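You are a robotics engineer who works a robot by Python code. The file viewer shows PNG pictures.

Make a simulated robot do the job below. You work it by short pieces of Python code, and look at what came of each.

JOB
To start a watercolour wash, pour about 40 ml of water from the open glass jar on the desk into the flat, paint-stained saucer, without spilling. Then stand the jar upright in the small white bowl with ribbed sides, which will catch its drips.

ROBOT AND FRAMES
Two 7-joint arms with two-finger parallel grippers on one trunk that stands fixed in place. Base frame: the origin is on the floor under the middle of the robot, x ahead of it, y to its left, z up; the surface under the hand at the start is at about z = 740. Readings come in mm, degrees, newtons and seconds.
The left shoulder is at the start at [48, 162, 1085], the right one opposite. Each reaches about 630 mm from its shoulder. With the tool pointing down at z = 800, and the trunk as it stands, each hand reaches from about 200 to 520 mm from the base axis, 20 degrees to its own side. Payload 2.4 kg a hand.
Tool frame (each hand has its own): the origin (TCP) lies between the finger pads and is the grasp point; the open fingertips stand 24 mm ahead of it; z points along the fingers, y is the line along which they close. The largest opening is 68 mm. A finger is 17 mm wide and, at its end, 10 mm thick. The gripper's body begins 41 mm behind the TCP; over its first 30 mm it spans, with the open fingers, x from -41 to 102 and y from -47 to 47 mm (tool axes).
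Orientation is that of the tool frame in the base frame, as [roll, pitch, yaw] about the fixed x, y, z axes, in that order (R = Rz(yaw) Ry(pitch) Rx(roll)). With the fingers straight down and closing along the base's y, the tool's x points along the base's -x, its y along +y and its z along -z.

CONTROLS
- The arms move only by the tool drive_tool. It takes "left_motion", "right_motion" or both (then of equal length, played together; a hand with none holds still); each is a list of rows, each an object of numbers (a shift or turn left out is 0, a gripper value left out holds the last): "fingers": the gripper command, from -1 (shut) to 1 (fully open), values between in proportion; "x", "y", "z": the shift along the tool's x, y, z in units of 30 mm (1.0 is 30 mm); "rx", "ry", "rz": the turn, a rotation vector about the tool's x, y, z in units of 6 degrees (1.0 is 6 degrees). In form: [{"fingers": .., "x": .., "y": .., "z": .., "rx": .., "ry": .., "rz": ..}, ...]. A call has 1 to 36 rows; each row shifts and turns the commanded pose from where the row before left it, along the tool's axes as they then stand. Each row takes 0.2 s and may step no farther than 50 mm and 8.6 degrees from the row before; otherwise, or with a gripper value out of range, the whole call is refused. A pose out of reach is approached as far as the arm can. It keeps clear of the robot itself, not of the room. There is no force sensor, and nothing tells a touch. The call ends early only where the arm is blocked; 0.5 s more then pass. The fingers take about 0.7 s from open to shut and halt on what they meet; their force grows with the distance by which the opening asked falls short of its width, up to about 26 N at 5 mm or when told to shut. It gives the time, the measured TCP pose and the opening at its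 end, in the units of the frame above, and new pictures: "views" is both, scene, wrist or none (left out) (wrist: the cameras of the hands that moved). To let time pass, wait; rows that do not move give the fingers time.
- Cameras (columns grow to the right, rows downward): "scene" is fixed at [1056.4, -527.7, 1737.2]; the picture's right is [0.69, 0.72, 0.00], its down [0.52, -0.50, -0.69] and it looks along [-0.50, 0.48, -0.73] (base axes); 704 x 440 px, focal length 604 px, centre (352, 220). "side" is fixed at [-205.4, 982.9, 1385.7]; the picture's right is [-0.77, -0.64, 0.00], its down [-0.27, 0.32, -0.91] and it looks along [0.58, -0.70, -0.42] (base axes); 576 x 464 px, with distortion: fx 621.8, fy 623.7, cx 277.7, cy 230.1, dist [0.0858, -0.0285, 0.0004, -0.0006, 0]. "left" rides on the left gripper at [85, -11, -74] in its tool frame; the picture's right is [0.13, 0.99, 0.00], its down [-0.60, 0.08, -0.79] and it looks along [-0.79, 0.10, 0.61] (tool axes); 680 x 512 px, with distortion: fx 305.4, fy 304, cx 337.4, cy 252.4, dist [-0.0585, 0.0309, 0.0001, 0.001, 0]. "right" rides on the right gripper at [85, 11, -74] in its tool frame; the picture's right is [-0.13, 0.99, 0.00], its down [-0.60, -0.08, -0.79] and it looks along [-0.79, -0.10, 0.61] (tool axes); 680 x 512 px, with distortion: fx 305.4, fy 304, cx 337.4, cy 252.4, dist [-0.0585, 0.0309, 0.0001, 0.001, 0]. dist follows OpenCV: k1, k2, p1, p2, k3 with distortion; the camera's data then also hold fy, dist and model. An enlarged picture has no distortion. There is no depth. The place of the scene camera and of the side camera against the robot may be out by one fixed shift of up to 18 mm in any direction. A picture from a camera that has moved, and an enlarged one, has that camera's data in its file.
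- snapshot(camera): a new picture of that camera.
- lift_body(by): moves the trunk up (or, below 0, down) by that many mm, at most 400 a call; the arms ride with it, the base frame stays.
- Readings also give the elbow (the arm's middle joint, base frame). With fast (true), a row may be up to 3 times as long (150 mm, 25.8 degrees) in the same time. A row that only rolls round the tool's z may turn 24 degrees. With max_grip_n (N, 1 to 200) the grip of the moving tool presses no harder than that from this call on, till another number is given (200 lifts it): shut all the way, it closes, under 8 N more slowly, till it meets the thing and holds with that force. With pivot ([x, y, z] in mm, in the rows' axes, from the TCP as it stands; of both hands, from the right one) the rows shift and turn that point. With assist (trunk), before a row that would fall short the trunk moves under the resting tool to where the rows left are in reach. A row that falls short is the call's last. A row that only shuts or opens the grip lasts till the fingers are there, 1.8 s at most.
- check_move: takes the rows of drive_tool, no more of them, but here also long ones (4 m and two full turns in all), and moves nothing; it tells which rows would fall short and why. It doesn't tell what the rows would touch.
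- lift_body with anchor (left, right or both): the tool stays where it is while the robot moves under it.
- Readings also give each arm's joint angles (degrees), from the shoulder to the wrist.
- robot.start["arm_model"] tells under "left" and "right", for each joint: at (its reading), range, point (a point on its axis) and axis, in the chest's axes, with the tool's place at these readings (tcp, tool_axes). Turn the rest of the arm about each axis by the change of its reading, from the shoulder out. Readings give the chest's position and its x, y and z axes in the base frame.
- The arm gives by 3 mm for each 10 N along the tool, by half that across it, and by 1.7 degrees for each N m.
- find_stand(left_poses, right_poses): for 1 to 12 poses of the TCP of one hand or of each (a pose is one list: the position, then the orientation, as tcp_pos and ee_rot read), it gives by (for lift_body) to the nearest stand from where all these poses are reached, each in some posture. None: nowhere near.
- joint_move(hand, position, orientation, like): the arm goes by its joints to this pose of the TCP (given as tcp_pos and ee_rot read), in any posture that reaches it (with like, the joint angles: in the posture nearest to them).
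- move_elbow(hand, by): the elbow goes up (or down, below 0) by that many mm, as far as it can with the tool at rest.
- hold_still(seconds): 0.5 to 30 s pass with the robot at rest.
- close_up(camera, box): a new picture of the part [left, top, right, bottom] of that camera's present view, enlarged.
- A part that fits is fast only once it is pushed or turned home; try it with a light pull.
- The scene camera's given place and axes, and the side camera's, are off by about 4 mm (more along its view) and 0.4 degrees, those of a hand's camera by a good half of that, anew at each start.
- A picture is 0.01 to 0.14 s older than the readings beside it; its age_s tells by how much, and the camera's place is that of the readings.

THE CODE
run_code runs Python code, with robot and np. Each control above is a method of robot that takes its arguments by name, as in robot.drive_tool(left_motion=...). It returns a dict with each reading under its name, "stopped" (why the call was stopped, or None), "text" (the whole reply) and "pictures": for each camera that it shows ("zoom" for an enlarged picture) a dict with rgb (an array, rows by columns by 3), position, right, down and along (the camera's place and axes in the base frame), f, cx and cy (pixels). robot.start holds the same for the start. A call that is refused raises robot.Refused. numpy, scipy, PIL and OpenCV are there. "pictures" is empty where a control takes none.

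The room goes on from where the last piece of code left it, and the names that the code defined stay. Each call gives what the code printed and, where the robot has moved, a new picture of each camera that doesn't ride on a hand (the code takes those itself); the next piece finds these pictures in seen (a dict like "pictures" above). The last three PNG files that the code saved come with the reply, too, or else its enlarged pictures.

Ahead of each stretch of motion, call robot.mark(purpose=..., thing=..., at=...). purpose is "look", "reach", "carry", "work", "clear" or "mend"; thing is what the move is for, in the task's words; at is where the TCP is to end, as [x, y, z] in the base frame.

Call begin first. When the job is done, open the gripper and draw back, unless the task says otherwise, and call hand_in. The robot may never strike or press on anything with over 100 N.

Request:
begin()

```text
The code runs in /workdir/runs/start0.
time_s: 0.0
left_tcp_pos: [369.2, 271.9, 1027.8]
left_ee_rot: [180.0, -0.1, -179.8]
left_opening: 67.9
left_joint angles: [-26.7, 127.8, 35.2, 94.2, 120.5, -83.7, 24.4]
left_elbow: [154.4, 341.1, 1205.8]
right_tcp_pos: [399.9, -100.9, 1014.3]
right_ee_rot: [-179.9, -0.1, -180.0]
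right_opening: 67.8
right_joint angles: [100.2, 31.4, -72.3, 89.4, -87.2, 109.5, -121.1]
right_elbow: [260.8, -267.1, 1109.4]
trunk travel left (down, up): [-300.0, 550.0]
chest position: [34.7, 1.3, 1088.0]
chest axes: [[0.9928, 0.0003, -0.1194], [-0.0004, 1.0, -0.0009], [0.1194, 0.001, 0.9928]]
at 0 s; pictures: scene, side
```

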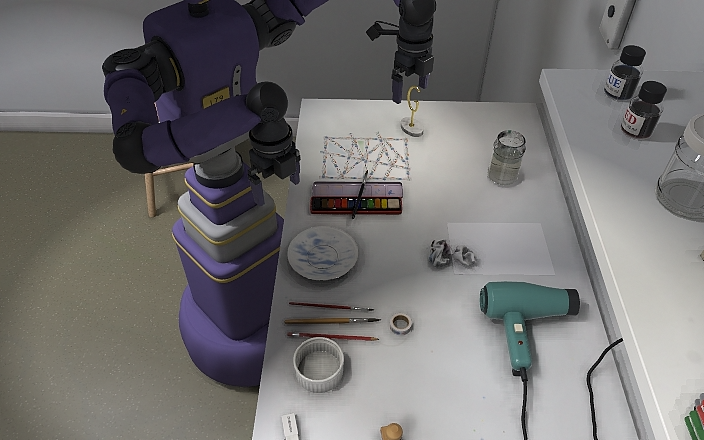

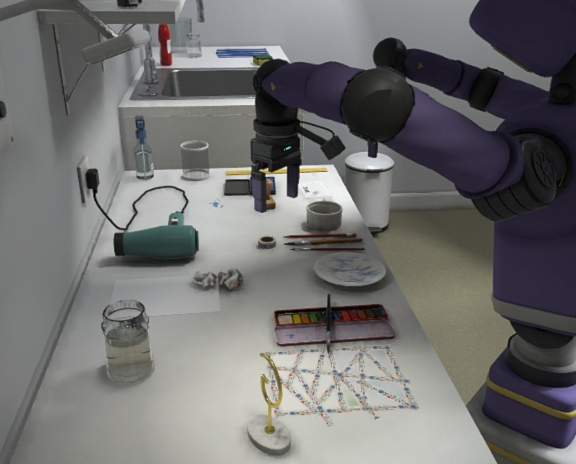

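```python
import numpy as np, cv2
from PIL import Image
print(robot.start.keys())
for k,v in robot.start.items():
    if k not in('pictures',): print(k, v)
for k,p in robot.start['pictures'].items():
    print(k, {a:b for a,b in p.items() if a!='rgb'})
z1=robot.close_up(camera='scene', box=[470,120,550,200])
z2=robot.close_up(camera='side', box=[80,290,180,390])
z3=robot.close_up(camera='scene', box=[270,210,380,300])
for n,z in zip('123',(z1,z2,z3)):
    p=z['pictures']['zoom']; print({a:b for a,b in p.items() if a!='rgb'}, p['rgb'].shape)
```

```text
dict_keys(['stopped', 'text', 'time_s', 'left_tcp_pos', 'left_ee_rot', 'left_opening', 'left_joint angles', 'left_elbow', 'right_tcp_pos', 'right_ee_rot', 'right_opening', 'right_joint angles', 'right_elbow', 'trunk travel left (down, up)', 'chest position', 'chest axes', 'pictures', 'arm_model'])
stopped None
text time_s: 0.0
left_tcp_pos: [369.2, 271.9, 1027.8]
left_ee_rot: [180.0, -0.1, -179.8]
left_opening: 67.9
left_joint angles: [-26.7, 127.8, 35.2, 94.2, 120.5, -83.7, 24.4]
left_elbow: [154.4, 341.1, 1205.8]
right_tcp_pos: [399.9, -100.9, 1014.3]
right_ee_rot: [-179.9, -0.1, -180.0]
right_opening: 67.8
right_joint angles: [100.2, 31.4, -72.3, 89.4, -87.2, 109.5, -121.1]
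right_elbow: [260.8, -267.1, 1109.4]
trunk travel left (down, up): [-300.0, 550.0]
chest position: [34.7, 1.3, 1088.0]
chest axes: [[0.9928, 0.0003, -0.1194], [-0.0004, 1.0, -0.0009], [0.1194, 0.001, 0.9928]]
time_s 0.0
left_tcp_pos [369.2, 271.9, 1027.8]
left_ee_rot [180.0, -0.1, -179.8]
left_opening 67.9
left_joint angles [-26.7, 127.8, 35.2, 94.2, 120.5, -83.7, 24.4]
left_elbow [154.4, 341.1, 1205.8]
right_tcp_pos [399.9, -100.9, 1014.3]
right_ee_rot [-179.9, -0.1, -180.0]
right_opening 67.8
right_joint angles [100.2, 31.4, -72.3, 89.4, -87.2, 109.5, -121.1]
right_elbow [260.8, -267.1, 1109.4]
trunk travel left (down, up) [-300.0, 550.0]
chest position [34.7, 1.3, 1088.0]
chest axes [[0.9928, 0.0003, -0.1194], [-0.0004, 1.0, -0.0009], [0.1194, 0.001, 0.9928]]
arm_model {'left': {'at': [-26.68, 127.81, 35.2, 94.2, 120.48, -83.74, 24.42], 'range': [[-66.0, 170.0], [-23.0, 147.0], [-147.0, 147.0], [2.0, 144.0], [-164.0, 164.0], [-115.0, 115.0], [-172.0, 172.0]], 'point': [[14.2, 100.1, -0.1], [14.2, 161.2, 0.0], [33.7, 217.9, 39.5], [103.8, 340.8, 132.7], [177.2, 331.8, 147.5], [314.1, 270.2, 148.1], [320.9, 270.3, 93.5]], 'axis': [[0.0001, -1.0, -0.0009], [0.8959, 0.0005, -0.4443], [-0.2723, -0.7896, -0.5499], [0.2296, 0.5017, -0.834], [-0.912, 0.4102, -0.0043], [-0.4094, -0.9108, -0.0525], [-0.1247, -0.0011, 0.9922]], 'slides': [False, False, False, False, False, False, False], 'tcp': [334.8, 270.4, -16.6], 'tool_axes': [[-0.9922, -0.0007, -0.1247], [-0.0008, 1.0, 0.001], [0.1247, 0.0011, -0.9922]]}, 'right': {'at': [100.18, 31.44, -72.3, 89.38, -87.15, 109.49, -121.1], 'range': [[-66.0, 170.0], [-23.0, 147.0], [-147.0, 147.0], [2.0, 144.0], [-164.0, 164.0], [-115.0, 115.0], [-172.0, 172.0]], 'point': [[14.2, -102.1, -0.2], [14.2, -163.3, -0.3], [74.4, -200.7, 10.8], [226.3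, -266.8, 46.9], [279.4, -223.7, 78.6], [345.8, -102.5, 137.4], [352.6, -102.5, 82.8]], 'axis': [[0.0001, -1.0, -0.0009], [0.182, 0.0009, -0.9833], [0.839, -0.5217, 0.1548], [-0.3293, -0.2603, 0.9076], [0.4422, 0.8068, 0.3919], [-0.8496, 0.5168, -0.1053], [0.1235, 0.0008, -0.9923]], 'slides': [False, False, False, False, False, False, False], 'tcp': [366.3, -102.4, -27.3], 'tool_axes': [[-0.9923, 0.0003, -0.1235], [0.0002, 1.0, 0.0008], [0.1235, 0.0008, -0.9923]]}}
scene {'position': array([1056.4, -527.7, 1737.2]), 'right': array([0.6917, 0.7222, 0.    ]), 'down': array([ 0.524 , -0.5019, -0.6882]), 'along': array([-0.497 ,  0.476 , -0.7255]), 'f': 604.4, 'cx': 352.0, 'cy': 220.0, 'age_s': 0.039}
right {'position': array([ 314.9,  -89.5, 1087.5]), 'right': array([ 0.1296,  0.9915, -0.0017]), 'down': array([ 0.6049, -0.0777,  0.7925]), 'along': array([ 0.7857, -0.1037, -0.6099]), 'f': 305.4, 'cx': 337.4, 'cy': 252.4, 'fy': 304.0, 'dist': array([-0.0585,  0.0309,  0.0001,  0.001 ,  0.    ]), 'model': 'radial', 'age_s': 0.03}
left {'position': array([ 283.9,  261.5, 1101.8]), 'right': array([-0.1294,  0.9916, -0.0018]), 'down': array([0.6043, 0.0803, 0.7927]), 'along': array([ 0.7862,  0.1016, -0.6096]), 'f': 305.4, 'cx': 337.4, 'cy': 252.4, 'fy': 304.0, 'dist': array([-0.0585,  0.0309,  0.0001,  0.001 ,  0.    ]), 'model': 'radial', 'age_s': 0.031}
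side {'position': array([-205.4,  982.9, 1385.7]), 'right': array([-0.7696, -0.6385,  0.    ]), 'down': array([-0.2664,  0.3211, -0.9088]), 'along': array([ 0.5803, -0.6995, -0.4172]), 'f': 621.8, 'cx': 277.7, 'cy': 230.1, 'fy': 623.7, 'dist': array([ 0.0858, -0.0285,  0.0004, -0.0006,  0.    ]), 'model': 'radial', 'age_s': 0.039}
{'position': array([1056.4, -527.7, 1737.2]), 'right': array([0.6917, 0.7222, 0.    ]), 'down': array([ 0.524 , -0.5019, -0.6882]), 'along': array([-0.497 ,  0.476 , -0.7255]), 'f': 3324.4, 'cx': -517.0, 'cy': 550.0, 'age_s': 0.039} (440, 704, 3)
{'position': array([-205.4,  982.9, 1385.7]), 'right': array([-0.7696, -0.6385,  0.    ]), 'down': array([-0.2664,  0.3211, -0.9088]), 'along': array([ 0.5803, -0.6995, -0.4172]), 'f': 2895.1, 'cx': 969.4, 'cy': -275.6, 'age_s': 0.039} (461, 576, 3)
{'position': array([1056.4, -527.7, 1737.2]), 'right': array([0.6917, 0.7222, 0.    ]), 'down': array([ 0.524 , -0.5019, -0.6882]), 'along': array([-0.497 ,  0.476 , -0.7255]), 'f': 2955.1, 'cx': 484.0, 'cy': 48.9, 'age_s': 0.039} (440, 704, 3)
at 0 s; pictures: 002_zoom.png, 003_zoom.png, 004_zoom.png
```

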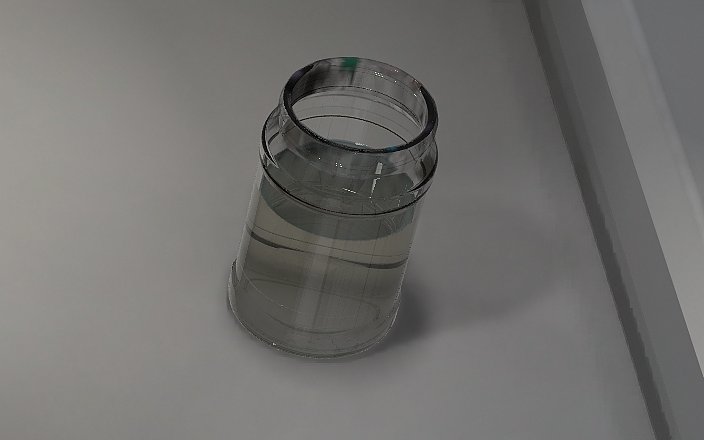

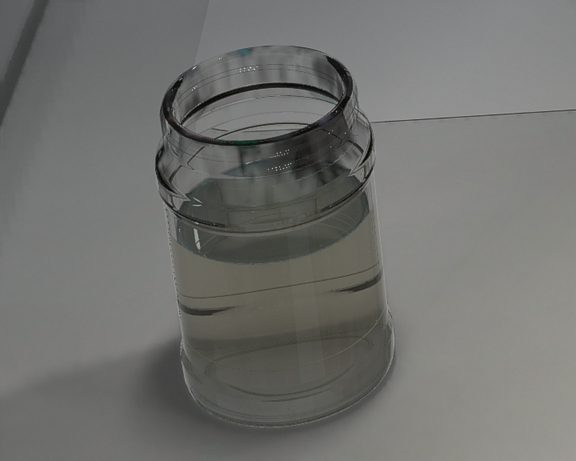

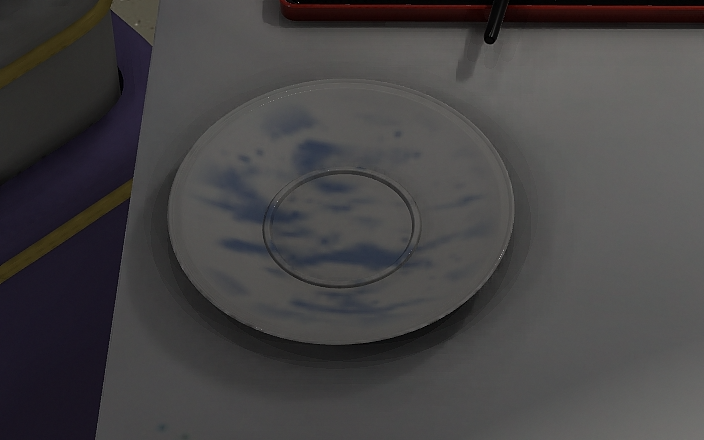

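```python
Z={}
Z['jar_scene']=z1['pictures']['zoom'];Z['jar_side']=z2['pictures']['zoom'];Z['sau_scene']=z3['pictures']['zoom']
Z['bowl_scene']=robot.close_up(camera='scene', box=[280,325,360,405])['pictures']['zoom']
Z['bowl_side']=robot.close_up(camera='side', box=[280,175,370,255])['pictures']['zoom']
Z['sau_side']=robot.close_up(camera='side', box=[300,230,400,310])['pictures']['zoom']
```

```text
at 0 s; pictures: 005_zoom.png, 006_zoom.png, 007_zoom.png
```

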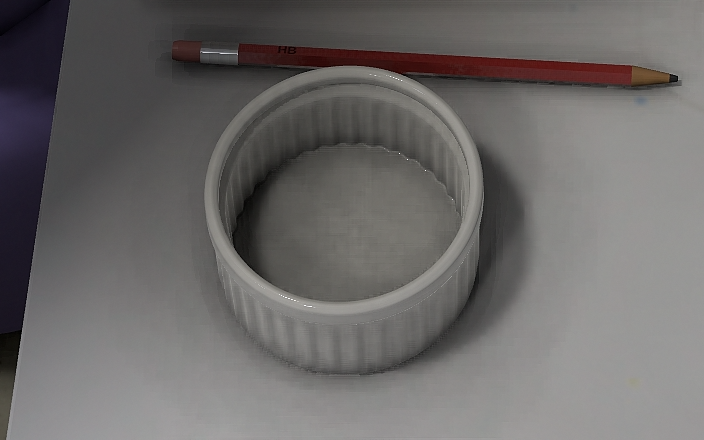

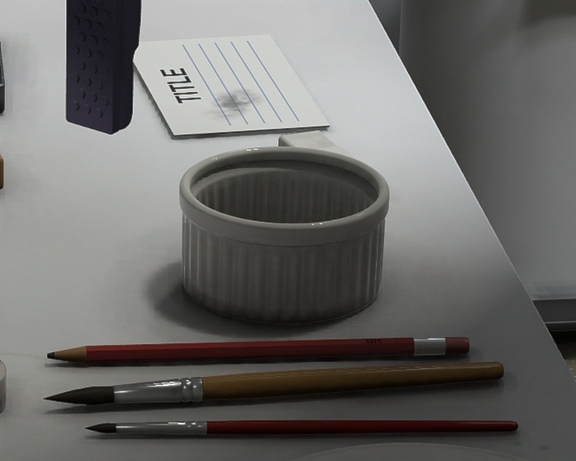

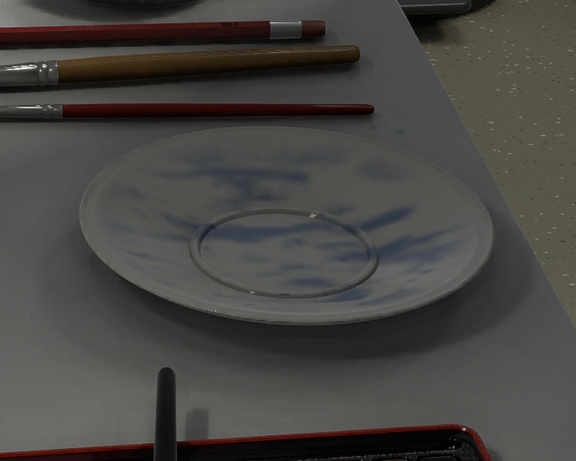

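```python
for c in ('left','right'):
    p=robot.snapshot(camera=c)['pictures'][c]; Z[c+'0']=p
    Image.fromarray(p['rgb']).save(c+'0.png')
```

```text
at 0 s; pictures: left0.png, right0.png
```

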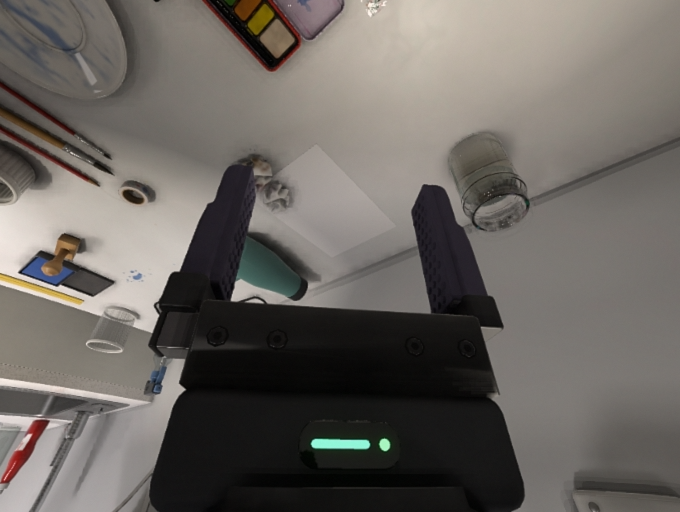

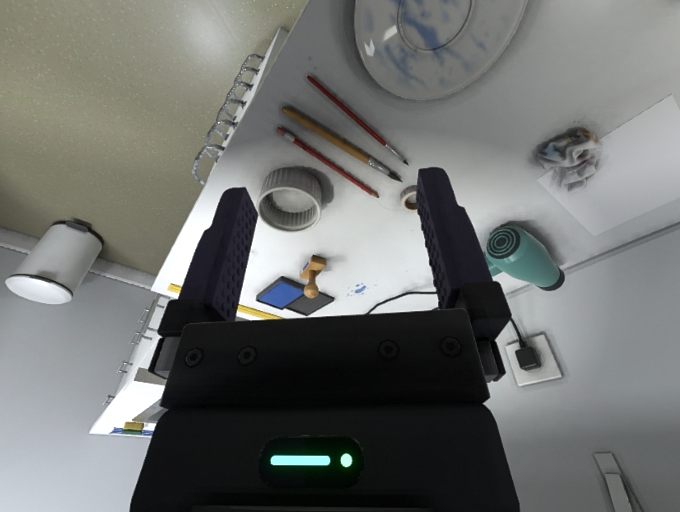

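```python
Z['jar_left']=robot.close_up(camera='left', box=[430,120,550,240])['pictures']['zoom']
Z['bowl_right']=robot.close_up(camera='right', box=[240,150,345,245])['pictures']['zoom']
Z['sau_right']=robot.close_up(camera='right', box=[340,0,540,120])['pictures']['zoom']
for k in Z: print(k, {a:b for a,b in Z[k].items() if a!='rgb'}, Z[k]['rgb'].shape)
```

```text
jar_scene {'position': array([1056.4, -527.7, 1737.2]), 'right': array([0.6917, 0.7222, 0.    ]), 'down': array([ 0.524 , -0.5019, -0.6882]), 'along': array([-0.497 ,  0.476 , -0.7255]), 'f': 3324.4, 'cx': -517.0, 'cy': 550.0, 'age_s': 0.039} (440, 704, 3)
jar_side {'position': array([-205.4,  982.9, 1385.7]), 'right': array([-0.7696, -0.6385,  0.    ]), 'down': array([-0.2664,  0.3211, -0.9088]), 'along': array([ 0.5803, -0.6995, -0.4172]), 'f': 2895.1, 'cx': 969.4, 'cy': -275.6, 'age_s': 0.039} (461, 576, 3)
sau_scene {'position': array([1056.4, -527.7, 1737.2]), 'right': array([0.6917, 0.7222, 0.    ]), 'down': array([ 0.524 , -0.5019, -0.6882]), 'along': array([-0.497 ,  0.476 , -0.7255]), 'f': 2955.1, 'cx': 484.0, 'cy': 48.9, 'age_s': 0.039} (440, 704, 3)
bowl_scene {'position': array([1056.4, -527.7, 1737.2]), 'right': array([0.6917, 0.7222, 0.    ]), 'down': array([ 0.524 , -0.5019, -0.6882]), 'along': array([-0.497 ,  0.476 , -0.7255]), 'f': 3324.4, 'cx': 528.0, 'cy': -577.5, 'age_s': 0.039} (440, 704, 3)
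bowl_side {'position': array([-205.4,  982.9, 1385.7]), 'right': array([-0.7696, -0.6385,  0.    ]), 'down': array([-0.2664,  0.3211, -0.9088]), 'along': array([ 0.5803, -0.6995, -0.4172]), 'f': 3592.2, 'cx': 15.3, 'cy': 317.2, 'age_s': 0.039} (461, 576, 3)
sau_side {'position': array([-205.4,  982.9, 1385.7]), 'right': array([-0.7696, -0.6385,  0.    ]), 'down': array([-0.2664,  0.3211, -0.9088]), 'along': array([ 0.5803, -0.6995, -0.4172]), 'f': 3595.1, 'cx': -129.1, 'cy': 0.6, 'age_s': 0.039} (461, 576, 3)
left0 {'position': array([ 283.9,  261.5, 1101.8]), 'right': array([-0.1294,  0.9916, -0.0018]), 'down': array([0.6043, 0.0803, 0.7927]), 'along': array([ 0.7862,  0.1016, -0.6096]), 'f': 305.4, 'cx': 337.4, 'cy': 252.4, 'fy': 304.0, 'dist': array([-0.0585,  0.0309,  0.0001,  0.001 ,  0.    ]), 'model': 'radial', 'age_s': 0.031} (512, 680, 3)
right0 {'position': array([ 314.9,  -89.5, 1087.5]), 'right': array([ 0.1296,  0.9915, -0.0017]), 'down': array([ 0.6049, -0.0777,  0.7925]), 'along': array([ 0.7857, -0.1037, -0.6099]), 'f': 305.4, 'cx': 337.4, 'cy': 252.4, 'fy': 304.0, 'dist': array([-0.0585,  0.0309,  0.0001,  0.001 ,  0.    ]), 'model': 'radial', 'age_s': 0.03} (512, 680, 3)
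jar_left {'position': array([ 283.9,  261.5, 1101.8]), 'right': array([-0.1294,  0.9916, -0.0018]), 'down': array([0.6043, 0.0803, 0.7927]), 'along': array([ 0.7862,  0.1016, -0.6096]), 'f': 1264.9, 'cx': -303.5, 'cy': 564.8, 'age_s': 0.031} (513, 680, 3)
bowl_right {'position': array([ 314.9,  -89.5, 1087.5]), 'right': array([ 0.1296,  0.9915, -0.0017]), 'down': array([ 0.6049, -0.0777,  0.7925]), 'along': array([ 0.7857, -0.1037, -0.6099]), 'f': 1620.3, 'cx': 581.5, 'cy': 552.5, 'age_s': 0.03} (513, 680, 3)
sau_right {'position': array([ 314.9,  -89.5, 1087.5]), 'right': array([ 0.1296,  0.9915, -0.0017]), 'down': array([ 0.6049, -0.0777,  0.7925]), 'along': array([ 0.7857, -0.1037, -0.6099]), 'f': 1011.3, 'cx': -8.2, 'cy': 894.2, 'age_s': 0.03} (513, 680, 3)
at 0 s; pictures: 010_zoom.png, 011_zoom.png, 012_zoom.png
```

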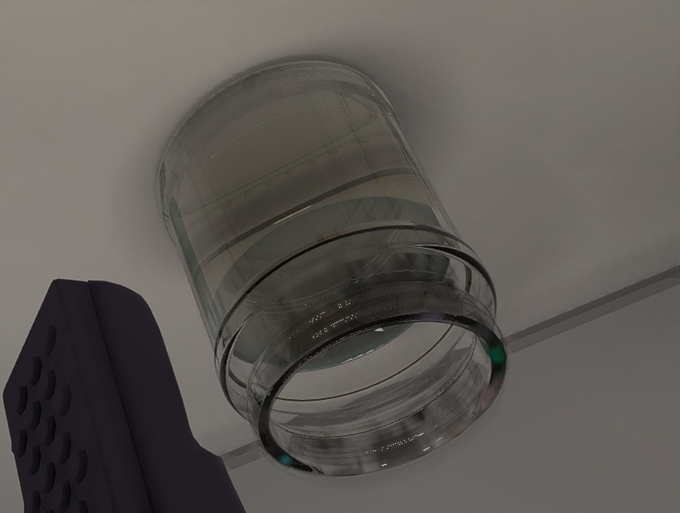

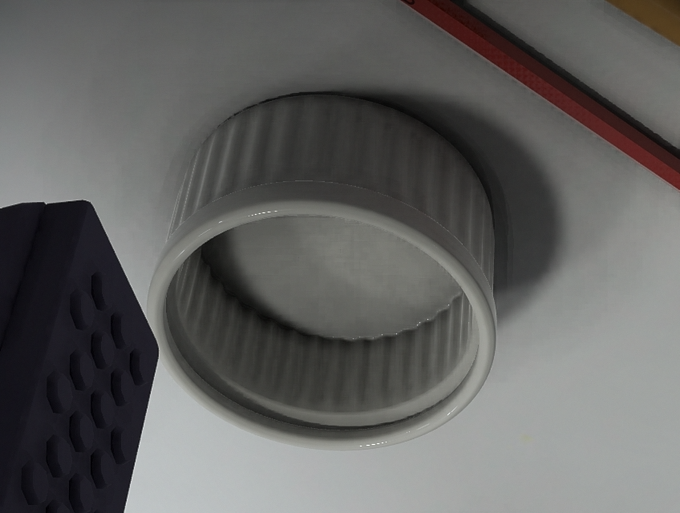

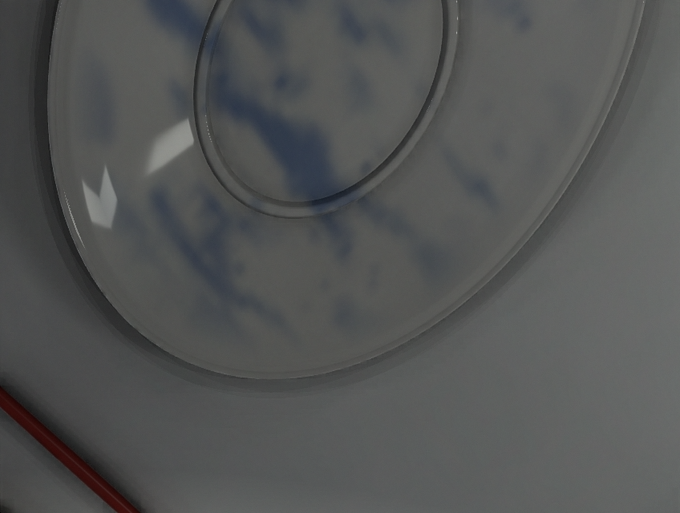

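```python
from scipy.optimize import least_squares
from scipy.spatial.transform import Rotation as Rot
def ray(p,u,v):
    f=p['f'];fy=p.get('fy',f)
    x=(u-p['cx'])/f;y=(v-p['cy'])/fy
    if 'dist' in p and p['dist'] is not None:
        pts=cv2.undistortPoints(np.array([[[u,v]]],float),np.array([[f,0,p['cx']],[0,fy,p['cy']],[0,0,1]]),np.array(p['dist'],float))
        x,y=pts[0,0]
    d=p['along']+x*p['right']+y*p['down']
    return d/np.linalg.norm(d)
def onz(p,u,v,z,off=np.zeros(3)):
    d=ray(p,u,v);o=p['position']+off
    return o+d*(z-o[2])/d[2]
def proj(p,X,off=np.zeros(3)):
    X=np.atleast_2d(X)-p['position']-off
    x=X@p['right']/(X@p['along']);y=X@p['down']/(X@p['along'])
    if 'dist' in p and p['dist'] is not None:
        k1,k2,p1,p2,k3=p['dist'];r2=x*x+y*y;g=1+k1*r2+k2*r2**2+k3*r2**3
        x,y=x*g+2*p1*x*y+p2*(r2+2*x*x), y*g+p1*(r2+2*y*y)+2*p2*x*y
    return np.stack([p['f']*x+p['cx'],p.get('fy',p['f'])*y+p['cy']],1)
def tri(obs):
    A=np.zeros((3,3));b=np.zeros(3)
    for p,u,v in obs:
        d=ray(p,u,v);M=np.eye(3)-np.outer(d,d);A+=M;b+=M@p['position']
    X=np.linalg.solve(A,b)
    return X,[np.linalg.norm(np.cross(X-p['position'],ray(p,u,v))) for p,u,v in obs]
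def circfit(P):
    P=np.array(P)[:,:2];A=np.c_[2*P,np.ones(len(P))];s=np.linalg.lstsq(A,(P**2).sum(1),rcond=None)[0]
    r=np.sqrt(s[2]+s[0]**2+s[1]**2);return s[:2],r,np.std(np.linalg.norm(P-s[:2],axis=1))
pts={
'jar_rim':{'jar_scene':[(283,97),(300,69),(345,57),(390,65),(425,88),(438,118),(425,143),(380,154),(330,145),(295,122)],
 'jar_side':[(162,108),(180,76),(220,54),(270,45),(320,50),(350,70),(356,92),(335,121),(290,139),(240,147),(190,139)],
 'jar_left':[(259,425),(275,380),(320,345),(375,322),(430,313),(480,323),(506,355),(495,400),(455,437),(400,465),(335,476),(280,463)]},
'jar_base':{'jar_scene':[(227,297),(240,325),(275,349),(320,359),(360,352),(390,332)],
 'jar_side':[(182,375),(200,407),(235,424),(280,428),(330,417),(372,392),(394,355)],
 'jar_left':[(159,170),(175,130),(210,93),(260,68),(310,60),(355,70),(385,95)]},
'bowl_rim':{'bowl_scene':[(204,195),(222,135),(270,87),(350,66),(420,86),(465,130),(484,190),(465,252),(410,299),(340,315),(270,298),(222,252)],
 'bowl_side':[(179,193),(200,165),(240,151),(285,146),(340,153),(375,170),(390,195),(365,218),(290,230),(220,221)],
 'bowl_right':[(148,315),(165,255),(220,212),(300,198),(380,214),(450,258),(497,335),(475,400),(420,437),(350,449),(270,434),(190,385)]},
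'bowl_base':{'bowl_scene':[(240,330),(285,364),(340,374),(400,363),(450,328)],
 'bowl_side':[(190,297),(230,316),(285,323),(340,316),(372,300)],
 'bowl_right':[(215,130),(260,101),(320,92),(380,103),(440,137),(480,182)]},
'sau_rim':{'sau_scene':[(168,215),(190,150),(250,100),(345,78),(430,96),(490,142),(515,210),(495,270),(430,323),(340,344),(260,331),(195,285)],
 'sau_side':[(80,212),(110,168),(180,137),(270,126),(360,138),(440,168),(494,230),(470,280),(400,311),(300,323),(200,311),(120,275)],
 'sau_right':[(48,90),(60,195),(100,290),(170,357),(260,379),(350,365),(450,312),(550,212),(610,112),(645,10)]},
}
for name,d in pts.items():
    print(name)
    for z in {'jar_rim':[820,830,840,850],'jar_base':[735,740,745],'bowl_rim':[775,785,795],'bowl_base':[735,740,745],'sau_rim':[745,755,765]}[name]:
        s=''
        for k,l in d.items():
            c,r,e=circfit([onz(Z[k],u,v,z) for u,v in l]); s+=f' | {k} {c.round(1)} r={r:.1f} e={e:.2f}'
        print(z,s)
```

```text
jar_rim
820  | jar_scene [499.7 535.1] r=33.2 e=0.55 | jar_side [574.1 450.5] r=35.0 e=0.43 | jar_left [535.8 508.7] r=35.7 e=0.36
830  | jar_scene [505.7 523.5] r=32.9 e=0.54 | jar_side [560.3 459.9] r=34.4 e=0.42 | jar_left [526.8 500. ] r=34.4 e=0.35
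840  | jar_scene [511.8 511.9] r=32.5 e=0.54 | jar_side [546.5 469.3] r=33.8 e=0.41 | jar_left [517.9 491.2] r=33.2 e=0.33
850  | jar_scene [517.9 500.3] r=32.2 e=0.53 | jar_side [532.7 478.7] r=33.2 e=0.41 | jar_left [509.  482.4] r=31.9 e=0.32
jar_base
735  | jar_scene [515.4 502.9] r=37.2 e=0.30 | jar_side [534.9 478.1] r=37.6 e=0.36 | jar_left [510.5 484.3] r=36.6 e=0.47
740  | jar_scene [518.1 497.8] r=37.0 e=0.30 | jar_side [529.2 482. ] r=37.3 e=0.36 | jar_left [507.4 481.3] r=36.1 e=0.46
745  | jar_scene [520.8 492.6] r=36.8 e=0.30 | jar_side [523.5 485.9] r=37.0 e=0.35 | jar_left [504.3 478.2] r=35.6 e=0.46
bowl_rim
775  | bowl_scene [ 605.  -178.7] r=45.8 e=0.46 | bowl_side [ 639.9 -223.1] r=47.4 e=1.31 | bowl_right [ 613.1 -198.6] r=46.3 e=0.84
785  | bowl_scene [ 609.7 -182.4] r=45.3 e=0.45 | bowl_side [ 626.1 -203.3] r=46.6 e=1.29 | bowl_right [ 603.5 -195.1] r=44.8 e=0.81
795  | bowl_scene [ 614.4 -186. ] r=44.8 e=0.45 | bowl_side [ 612.3 -183.6] r=45.8 e=1.27 | bowl_right [ 594.  -191.7] r=43.3 e=0.79
bowl_base
735  | bowl_scene [ 605.  -179.6] r=45.0 e=0.17 | bowl_side [ 633.6 -212.2] r=43.8 e=0.09 | bowl_right [ 607.5 -197.6] r=42.4 e=0.36
740  | bowl_scene [ 607.2 -181.3] r=44.8 e=0.17 | bowl_side [ 627.2 -203. ] r=43.5 e=0.09 | bowl_right [ 603.3 -196. ] r=41.8 e=0.36
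745  | bowl_scene [ 609.5 -183. ] r=44.6 e=0.17 | bowl_side [ 620.7 -193.8] r=43.2 e=0.09 | bowl_right [ 599.2 -194.5] r=41.2 e=0.35
sau_rim
745  | sau_scene [402.1  11.9] r=76.4 e=0.39 | sau_side [438.7 -38.4] r=77.7 e=0.66 | sau_right [411.   -8.7] r=77.9 e=0.45
755  | sau_scene [408.7   6.4] r=75.7 e=0.39 | sau_side [428.7 -22.5] r=76.5 e=0.65 | sau_right [408.2 -11.1] r=75.6 e=0.44
765  | sau_scene [415.3   1. ] r=74.9 e=0.38 | sau_side [418.6  -6.6] r=75.3 e=0.64 | sau_right [405.4 -13.4] r=73.3 e=0.42
at 0 s; pictures: none, as the robot has not moved
```

```python
from PIL import ImageDraw
def pose(r,h):
    return np.array(r[h+'_tcp_pos']),Rot.from_euler('xyz',r[h+'_ee_rot'],degrees=True).as_matrix()
def save(name,p,marks=(),gain=1.0,polys=(),up=1):
    im=Image.fromarray(np.clip(p['rgb'].astype(float)*gain,0,255).astype(np.uint8))
    if up!=1: im=im.resize((im.width*up,im.height*up),Image.LANCZOS)
    d=ImageDraw.Draw(im)
    for u,v in marks:
        u=(u+.5)*up-.5;v=(v+.5)*up-.5
        d.ellipse([u-2,v-2,u+2,v+2],outline=(255,0,0))
    for P in polys:
        for u,v in P:
            u=(u+.5)*up-.5;v=(v+.5)*up-.5
            d.point((u,v),fill=(255,255,0))
    im.save(name+'.png')
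Z['lf_scene']=robot.close_up(camera='scene', box=[375,45,455,115])['pictures']['zoom']
Z['rf_scene']=robot.close_up(camera='scene', box=[235,140,315,215])['pictures']['zoom']
Z['lf_side']=robot.close_up(camera='side', box=[235,140,325,220])['pictures']['zoom']
for k,h in (('lf_scene','left'),('rf_scene','right'),('lf_side','left')):
    t,R=pose(robot.start,h)
    C=[t+R@np.array([x,s*y,24]) for s in(-1,1) for x in(-8.5,8.5) for y in (34,44)]
    print(k,proj(Z[k],np.array(C)).round(1).tolist())
    save(k,Z[k],proj(Z[k],np.array(C)),gain=1.6)
```

```text
lf_scene [[213.2, 375.9], [192.0, 388.7], [175.4, 353.6], [154.1, 366.2], [353.5, 291.7], [373.5, 279.7], [315.7, 270.5], [335.7, 258.7]]
rf_scene [[248.3, 392.7], [221.3, 409.3], [213.3, 363.4], [186.4, 379.7], [425.7, 283.5], [450.9, 268.0], [390.4, 255.9], [415.5, 240.7]]
lf_side [[369.3, 351.1], [390.9, 341.0], [417.0, 365.5], [438.5, 355.2], [213.7, 424.1], [189.5, 435.4], [262.2, 439.9], [238.1, 451.4]]
at 0 s; pictures: lf_scene.png, rf_scene.png, lf_side.png
```

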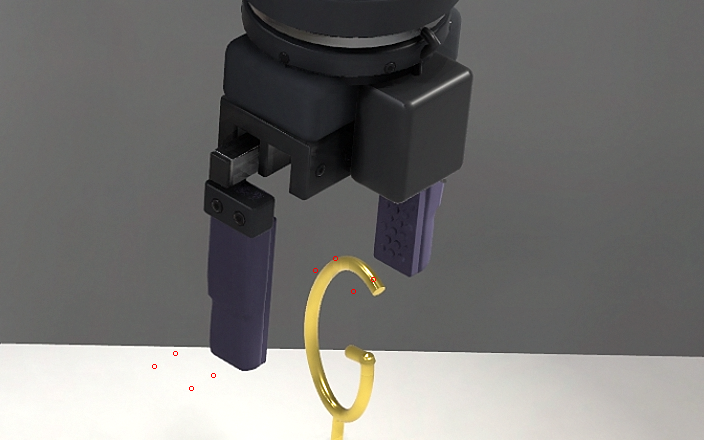

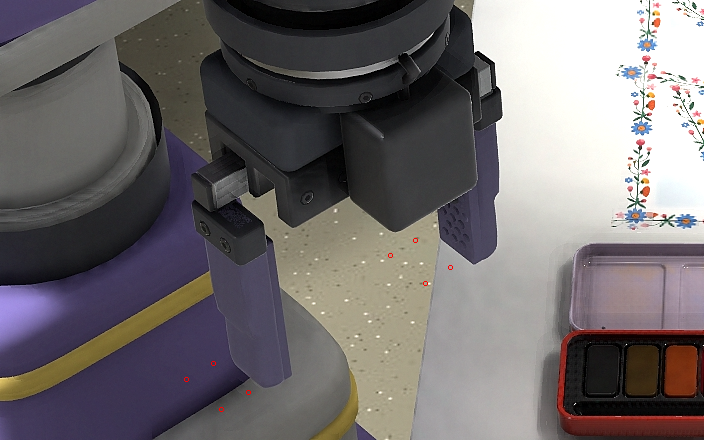

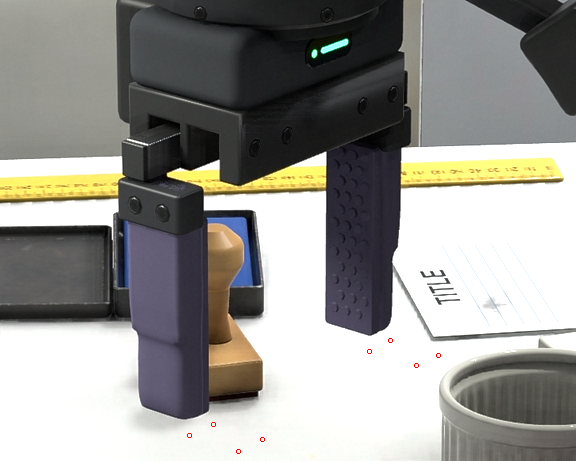

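```python
Z['pap_scene']=robot.close_up(camera='scene', box=[430,205,570,290])['pictures']['zoom']
Z['pap_side']=robot.close_up(camera='side', box=[100,250,240,340])['pictures']['zoom']
Z['pap_left']=robot.close_up(camera='left', box=[250,130,410,270])['pictures']['zoom']
for k in ('pap_scene','pap_side','pap_left'):
    g=Z[k]['rgb'].astype(float); lo,hi=np.percentile(g,[25,99.5]); Image.fromarray(np.clip((g-lo)/(hi-lo)*255,0,255).astype(np.uint8)).save(k+'.png')
```

```text
at 0 s; pictures: pap_scene.png, pap_side.png, pap_left.png
```

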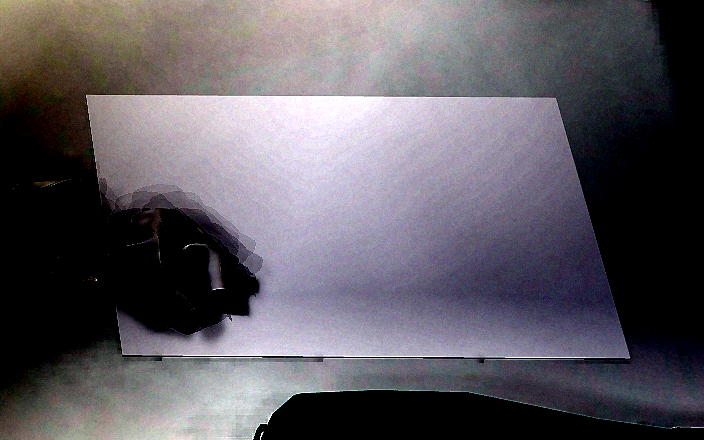

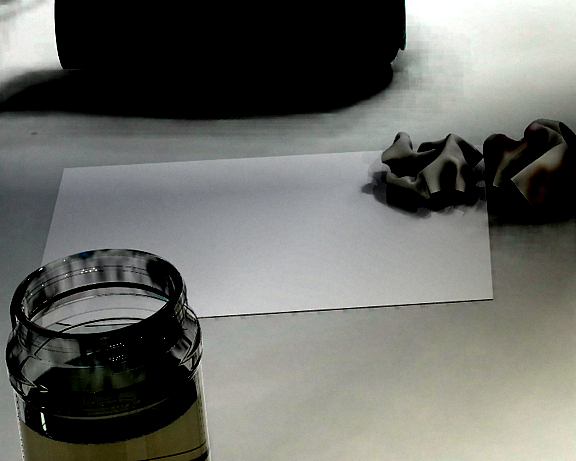

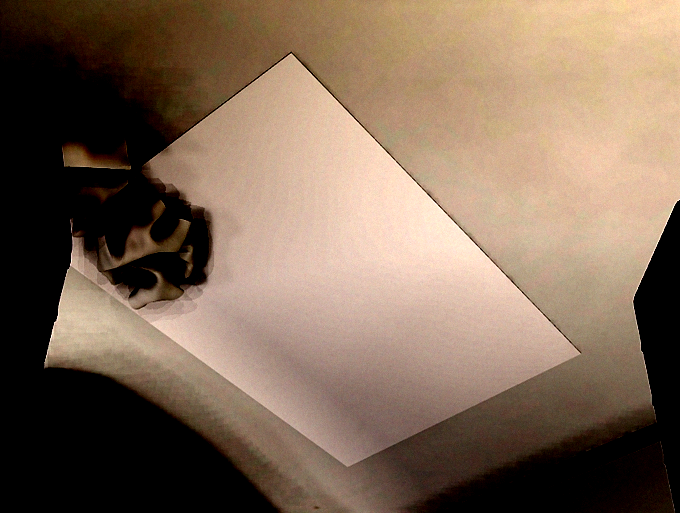

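```python
Z['br_scene']=robot.close_up(camera='scene', box=[280,285,420,365])['pictures']['zoom']
Z['br_right']=robot.close_up(camera='right', box=[265,65,425,210])['pictures']['zoom']
Z['br_left']=robot.close_up(camera='left', box=[0,90,160,215])['pictures']['zoom']
for k in ('br_scene','br_right','br_left'): save(k,Z[k],gain=1.5)
```

```text
at 0 s; pictures: br_scene.png, br_right.png, br_left.png
```

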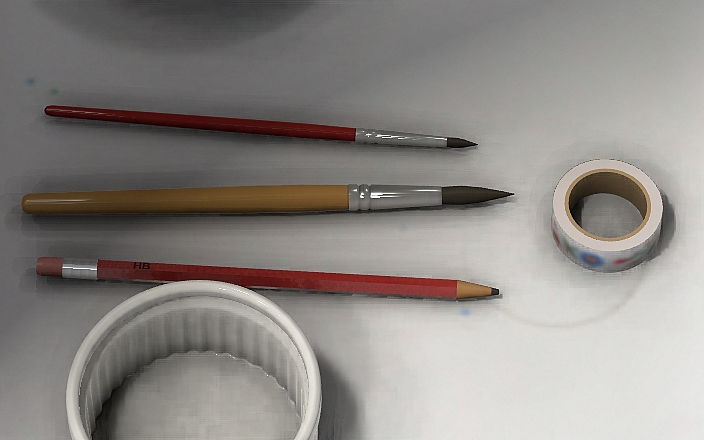

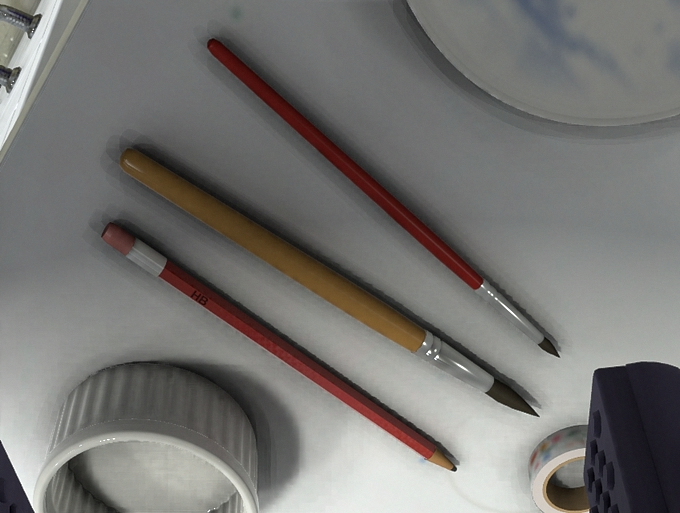

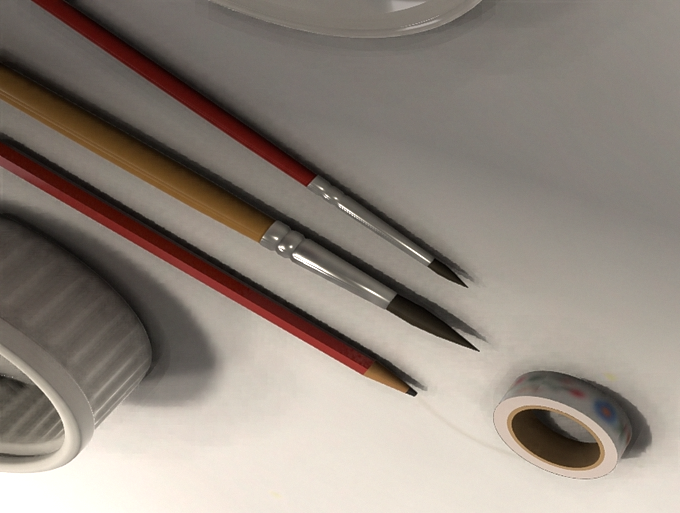

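```python
feat={
'pA':{'pap_scene':(86.5,95),'pap_side':(492.5,299),'pap_left':(291,52.5)},
'pB':{'pap_scene':(556,98),'pap_left':(581,353)},
'pC':{'pap_scene':(630,358),'pap_side':(64,168),'pap_left':(348,466.5)},
't1':{'br_scene':(478,144.5),'br_right':(560,357),'br_left':(468,287.5),'bowl_side':(84,428)},
't2':{'br_scene':(515,194),'br_right':(540,416),'br_left':(480,351.5),'bowl_side':(44,398)},
't3':{'br_scene':(499,291.5),'br_right':(456,469),'br_left':(416,393.5),'bowl_side':(47,356)},
'e1':{'br_scene':(45,110),'br_right':(209,42),'bowl_side':(518,426)},
'e2':{'br_scene':(22,203),'br_right':(122,156),'bowl_side':(504,370)},
}
tl,Rl=pose(robot.start,'left');tr,Rr=pose(robot.start,'right')
known=[('lf_scene',tl+Rl@[8.5,34,24],(374,259)),('lf_scene',tl+Rl@[-8.5,34,24],(412,277)),('lf_scene',tl+Rl@[-8.5,-34,24],(266,363)),
('rf_scene',tr+Rr@[8.5,34,24],(439,236)),('rf_scene',tr+Rr@[-8.5,34,24],(473,264)),('rf_scene',tr+Rr@[-8.5,-34,24],(291,376)),
('lf_side',tl+Rl@[-8.5,-34,24],(326,322)),('lf_side',tl+Rl@[8.5,-34,24],(372,335)),('lf_side',tl+Rl@[8.5,34,24],(209,411))]
cams=['scene','side','left','right']
def camof(k): return [c for c in cams if k.endswith(c) or k==c+'0'][0]
def adj(p,dp,dr):
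    q=dict(p);M=Rot.from_rotvec(np.radians(dr)).as_matrix()
    q['position']=p['position']+dp
    for a in('right','down','along'): q[a]=M@p[a]
    return q
fn=list(feat);cn=list(pts)
x0=np.r_[np.zeros(3+24),740,np.concatenate([tri([(Z[k],*uv) for k,uv in feat[f].items()])[0] for f in fn]),
  [512,485, 846,32.5,36.5, 603,-195,786,45,42.5, 408,-11,755,75.5]]
def unpack(x):
    s=x[:3];C={}
    for i,c in enumerate(cams):
        v=x[3+6*i:9+6*i];C[c]=(v[:3]+(s if i<2 else 0),v[3:])
    zt=x[27];F=x[28:28+3*len(fn)].reshape(-1,3);o=x[28+3*len(fn):]
    circ={'jar_rim':(o[0],o[1],o[2],o[3]),'jar_base':(o[0],o[1],zt+2,o[4]),'bowl_rim':(o[5],o[6],o[7],o[8]),'bowl_base':(o[5],o[6],zt+1,o[9]),'sau_rim':tuple(o[10:14])}
    return s,C,zt,F,circ
def res(x):
    s,C,zt,F,circ=unpack(x);r=[s/10]
    for i,c in enumerate(cams):
        v=x[3+6*i:9+6*i];r+= [v[:3]/(3 if i<2 else 1.5),v[3:]/(0.3 if i<2 else 0.18)]
    P={k:adj(Z[k],*C[camof(k)]) for k in Z}
    def e(k,X,uv,sig):
        p=P[k];return (proj(p,X)[0]-uv)/p['f']*np.linalg.norm(X-p['position'])/sig
    for f,X in zip(fn,F):
        for k,uv in feat[f].items(): r.append(e(k,X,np.array(uv),0.5 if f[0]!='e' else 1))
        if f[0]=='p': r.append([(X[2]-zt-0.3)/0.3])
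    for k,X,uv in known: r.append(e(k,X,np.array(uv),1.0))
    for n in cn:
        cx,cy,cz,rr=circ[n]
        for k,l in pts[n].items():
            Q=np.array([onz(P[k],u,v,cz) for u,v in l]); r.append((np.linalg.norm(Q[:,:2]-[cx,cy],axis=1)-rr)/1.5)
    return np.concatenate(r)
sol=least_squares(res,x0)
s,CAL,zt,F,circ=unpack(sol.x)
np.set_printoptions(precision=2,suppress=True,linewidth=160)
print(sol.cost,len(sol.fun),s,CAL,zt);print(F)
for k,v in circ.items():print(k,np.array(v))
cov=np.linalg.inv(sol.jac.T@sol.jac);print(np.sqrt(np.diag(cov))[[27]],np.sqrt(np.diag(cov))[-14:])
```

```text
22.43253993263516 237 [-7.27 -8.08 -6.58] {'scene': (array([-7.98, -6.52, -6.94]), array([ 0.11, -0.13,  0.52])), 'side': (array([ -7.22, -10.38,  -6.81]), array([ 0.1 ,  0.16, -0.02])), 'left': (array([-0.5 , -0.27,  1.02]), array([-0.08, -0.05, -0.03])), 'right': (array([-0.9 ,  1.39, -0.12]), array([0.06, 0.06, 0.12]))} 738.8662437034046
[[ 518.51  262.21  739.15]
 [ 663.34  414.38  739.15]
 [ 770.27  312.52  739.21]
 [ 577.59  -24.72  741.81]
 [ 604.51  -31.65  743.85]
 [ 630.63  -66.4   742.02]
 [ 447.71 -138.01  740.66]
 [ 477.28 -173.35  743.36]]
jar_rim [507.59 480.53 852.26  31.97]
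jar_base [507.59 480.53 740.87  36.37]
bowl_rim [ 603.39 -193.42  783.67   45.15]
bowl_base [ 603.39 -193.42  739.87   42.93]
sau_rim [405.52 -10.04 758.54  74.75]
[0.95] [0.82 1.04 0.77 0.27 0.44 0.9  0.9  0.95 0.27 0.6  0.77 0.74 0.81 0.3 ]
at 0 s; pictures: none, as the robot has not moved
```

```python
def cal(p,c): return adj(p,*CAL[c])
PZ={k:cal(Z[k],camof(k)) for k in Z}
JC=np.array([507.6,480.5])
def rectify(p,c,zs=(730,862),rs=45,sc=7):
    # image of the vertical plane through the axis, facing the camera
    d=np.r_[c,0]-p['position'];d[2]=0;d/=np.linalg.norm(d);t=np.array([d[1],-d[0],0])
    a=np.arange(-rs,rs,1/sc);z=np.arange(zs[1],zs[0],-1/sc)
    A,B=np.meshgrid(a,z);X=np.r_[c,0]+A[...,None]*t+B[...,None]*np.array([0,0,1.])
    uv=proj(p,X.reshape(-1,3)).reshape(*A.shape,2).astype(np.float32)
    return cv2.remap(p['rgb'],uv[...,0],uv[...,1],cv2.INTER_CUBIC)
ims=[]
for k in('jar_side','jar_scene','jar_left'):
    g=rectify(PZ[k],JC,zs=(715,875),rs=42,sc=6).astype(float);g=np.clip((g-20)*1.9,0,255).astype(np.uint8)
    im=Image.fromarray(g);d=ImageDraw.Draw(im)
    for z in range(720,875,10):
        y=(875-z)*6;d.line([0,y,8,y],fill=(255,0,0));d.text((10,y-5),str(z),fill=(255,0,0))
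    for a in(-34,34):
        for y in range(0,960,12): d.point(((a+42)*6,y),fill=(255,255,0))
    ims.append(np.array(im))
Image.fromarray(np.hstack(ims)).save('rect.png')
```

```text
at 0 s; pictures: rect.png
```

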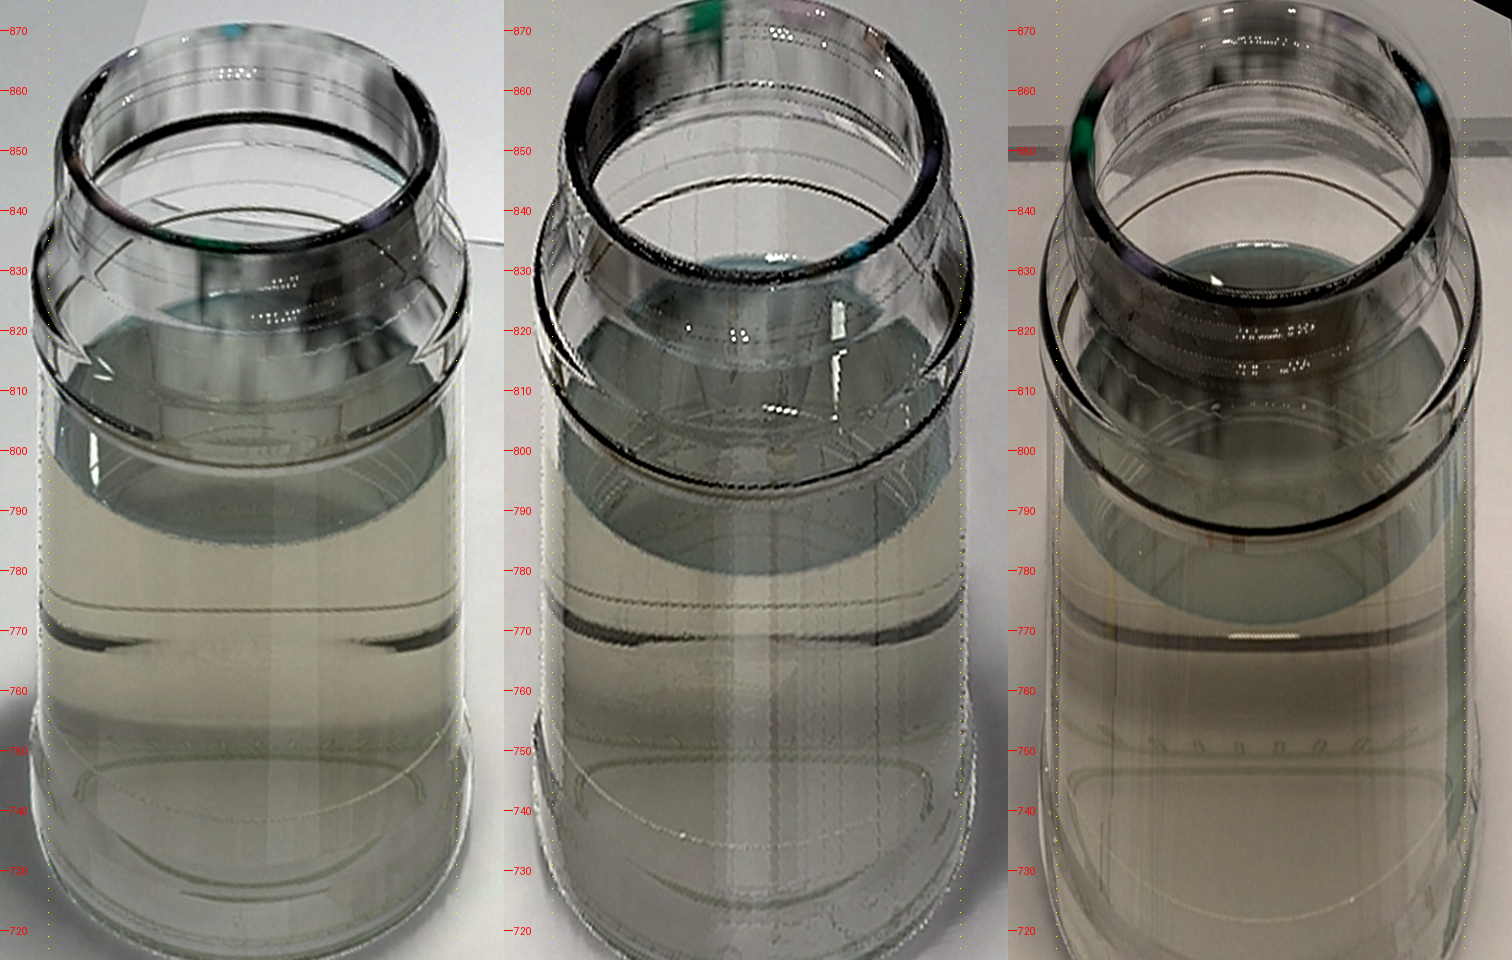

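```python
S0=cal(robot.start['pictures']['scene'],'scene')
for n,uv in dict(c0=(301,99),edge=(253,439),c1=(537,103),back=(640,430),stand=(412,127),pal1=(312,182),pal2=(402,182),pal3=(402,214),pal4=(311,214),ball1=(439,254),ball2=(464,258),tape=(401,325),dryer=(483,300),dryer2=(578,302),dryer3=(520,370),stamp=(392,438)).items(): print(n,onz(S0,*uv,740))
def Rside(yaw,down=0,cam_up=True):
    a=np.radians(yaw);d=np.radians(down)
    z=np.array([np.cos(a)*np.cos(d),np.sin(a)*np.cos(d),-np.sin(d)])
    x=np.array([np.cos(a)*np.sin(d),np.sin(a)*np.sin(d),np.cos(d)])*(1 if cam_up else -1)
    return np.stack([x,np.cross(z,x),z],1)
def P6(t,R): return [float(v) for v in np.r_[t,Rot.from_matrix(R).as_euler('xyz',degrees=True)]]
import warnings;warnings.filterwarnings('ignore')
r=robot.find_stand(left_poses=[P6([507,480,846],Rside(35,0))]);print(r)
for dn in (0,15,30,45,60,90):
    out=[]
    for t,y in(([507,480,846],35),([603,-193,852],-33)):
        r=robot.find_stand(left_poses=[P6(t,Rside(y,dn))]);out.append(r['text'])
    print(dn,out)
```

```text
c0 [-68.54 325.24 740.  ]
edge [ 622.33 -357.76  740.  ]
c1 [391.43 790.86 740.  ]
back [1059.74  131.52  740.  ]
stand [228.25 458.89 740.  ]
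pal1 [209.61 126.86 740.  ]
pal2 [357.13 284.73 740.  ]
pal3 [430.84 207.06 740.  ]
pal4 [289.19  55.57 740.  ]
ball1 [567.32 178.34 740.  ]
ball2 [611.13 208.83 740.  ]
tape [635.94 -11.88 740.  ]
dryer [707.52 151.38 740.  ]
dryer2 [840.76 286.49 740.  ]
dryer3 [852.03  76.35 740.  ]
stamp [ 780.87 -186.21  740.  ]
{'stopped': None, 'text': 'by: -200.0', 'by': -200.0, 'pictures': {}}
0 ['by: -200.0', 'by: None']
15 ['by: -200.0', 'by: None']
30 ['by: -200.0', 'by: None']
45 ['by: -200.0', 'by: None']
60 ['by: None', 'by: None']
90 ['by: None', 'by: None']
at 0 s; pictures: scene, side
```

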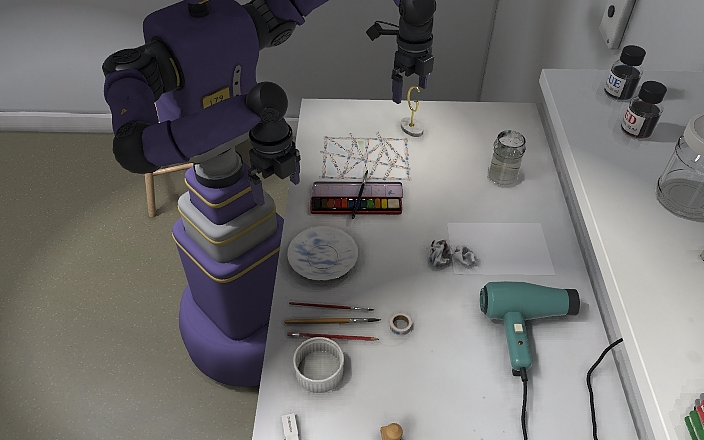

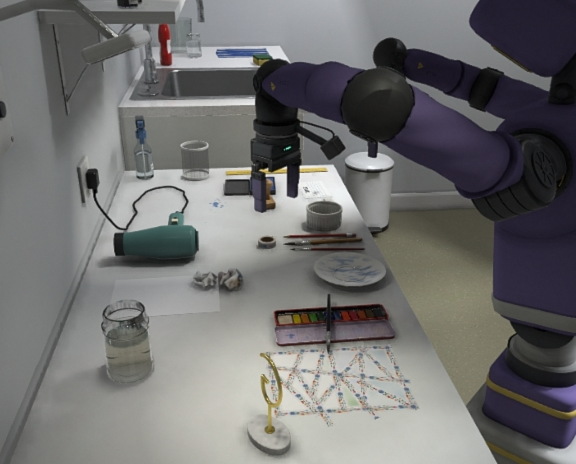

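```python
import time
def fs(h,poses):
    return robot.find_stand(**{h+'_poses':poses})['by']
t0=time.time()
for y in(-33,0,35):
    out=[]
    for d in (560,590,610,630,650,670):
        t=np.array([48,162,850])+d*np.array([np.cos(np.radians(y)),np.sin(np.radians(y)),0])
        out.append((d,fs('left',[P6(t,Rside(y,0))])))
    print(y,out,time.time()-t0)
for dn in (0,20,40,60,90):
    print('right bowl',dn,fs('right',[P6([603,-193,852],Rside(-3,dn))]))
print('right jar',fs('right',[P6([507,480,846],Rside(55,0))]))
```

```text
-33 [(560, None), (590, None), (610, -300.0), (630, -300.0), (650, -300.0), (670, None)] 0.7889628410339355
0 [(560, -200.0), (590, -300.0), (610, -300.0), (630, -300.0), (650, -300.0), (670, None)] 1.629492998123169
35 [(560, -200.0), (590, -300.0), (610, -300.0), (630, -300.0), (650, -300.0), (670, None)] 2.4344513416290283
right bowl 0 -200.0
right bowl 20 -200.0
right bowl 40 -200.0
right bowl 60 None
right bowl 90 None
right jar None
at 0 s; pictures: scene, side
```

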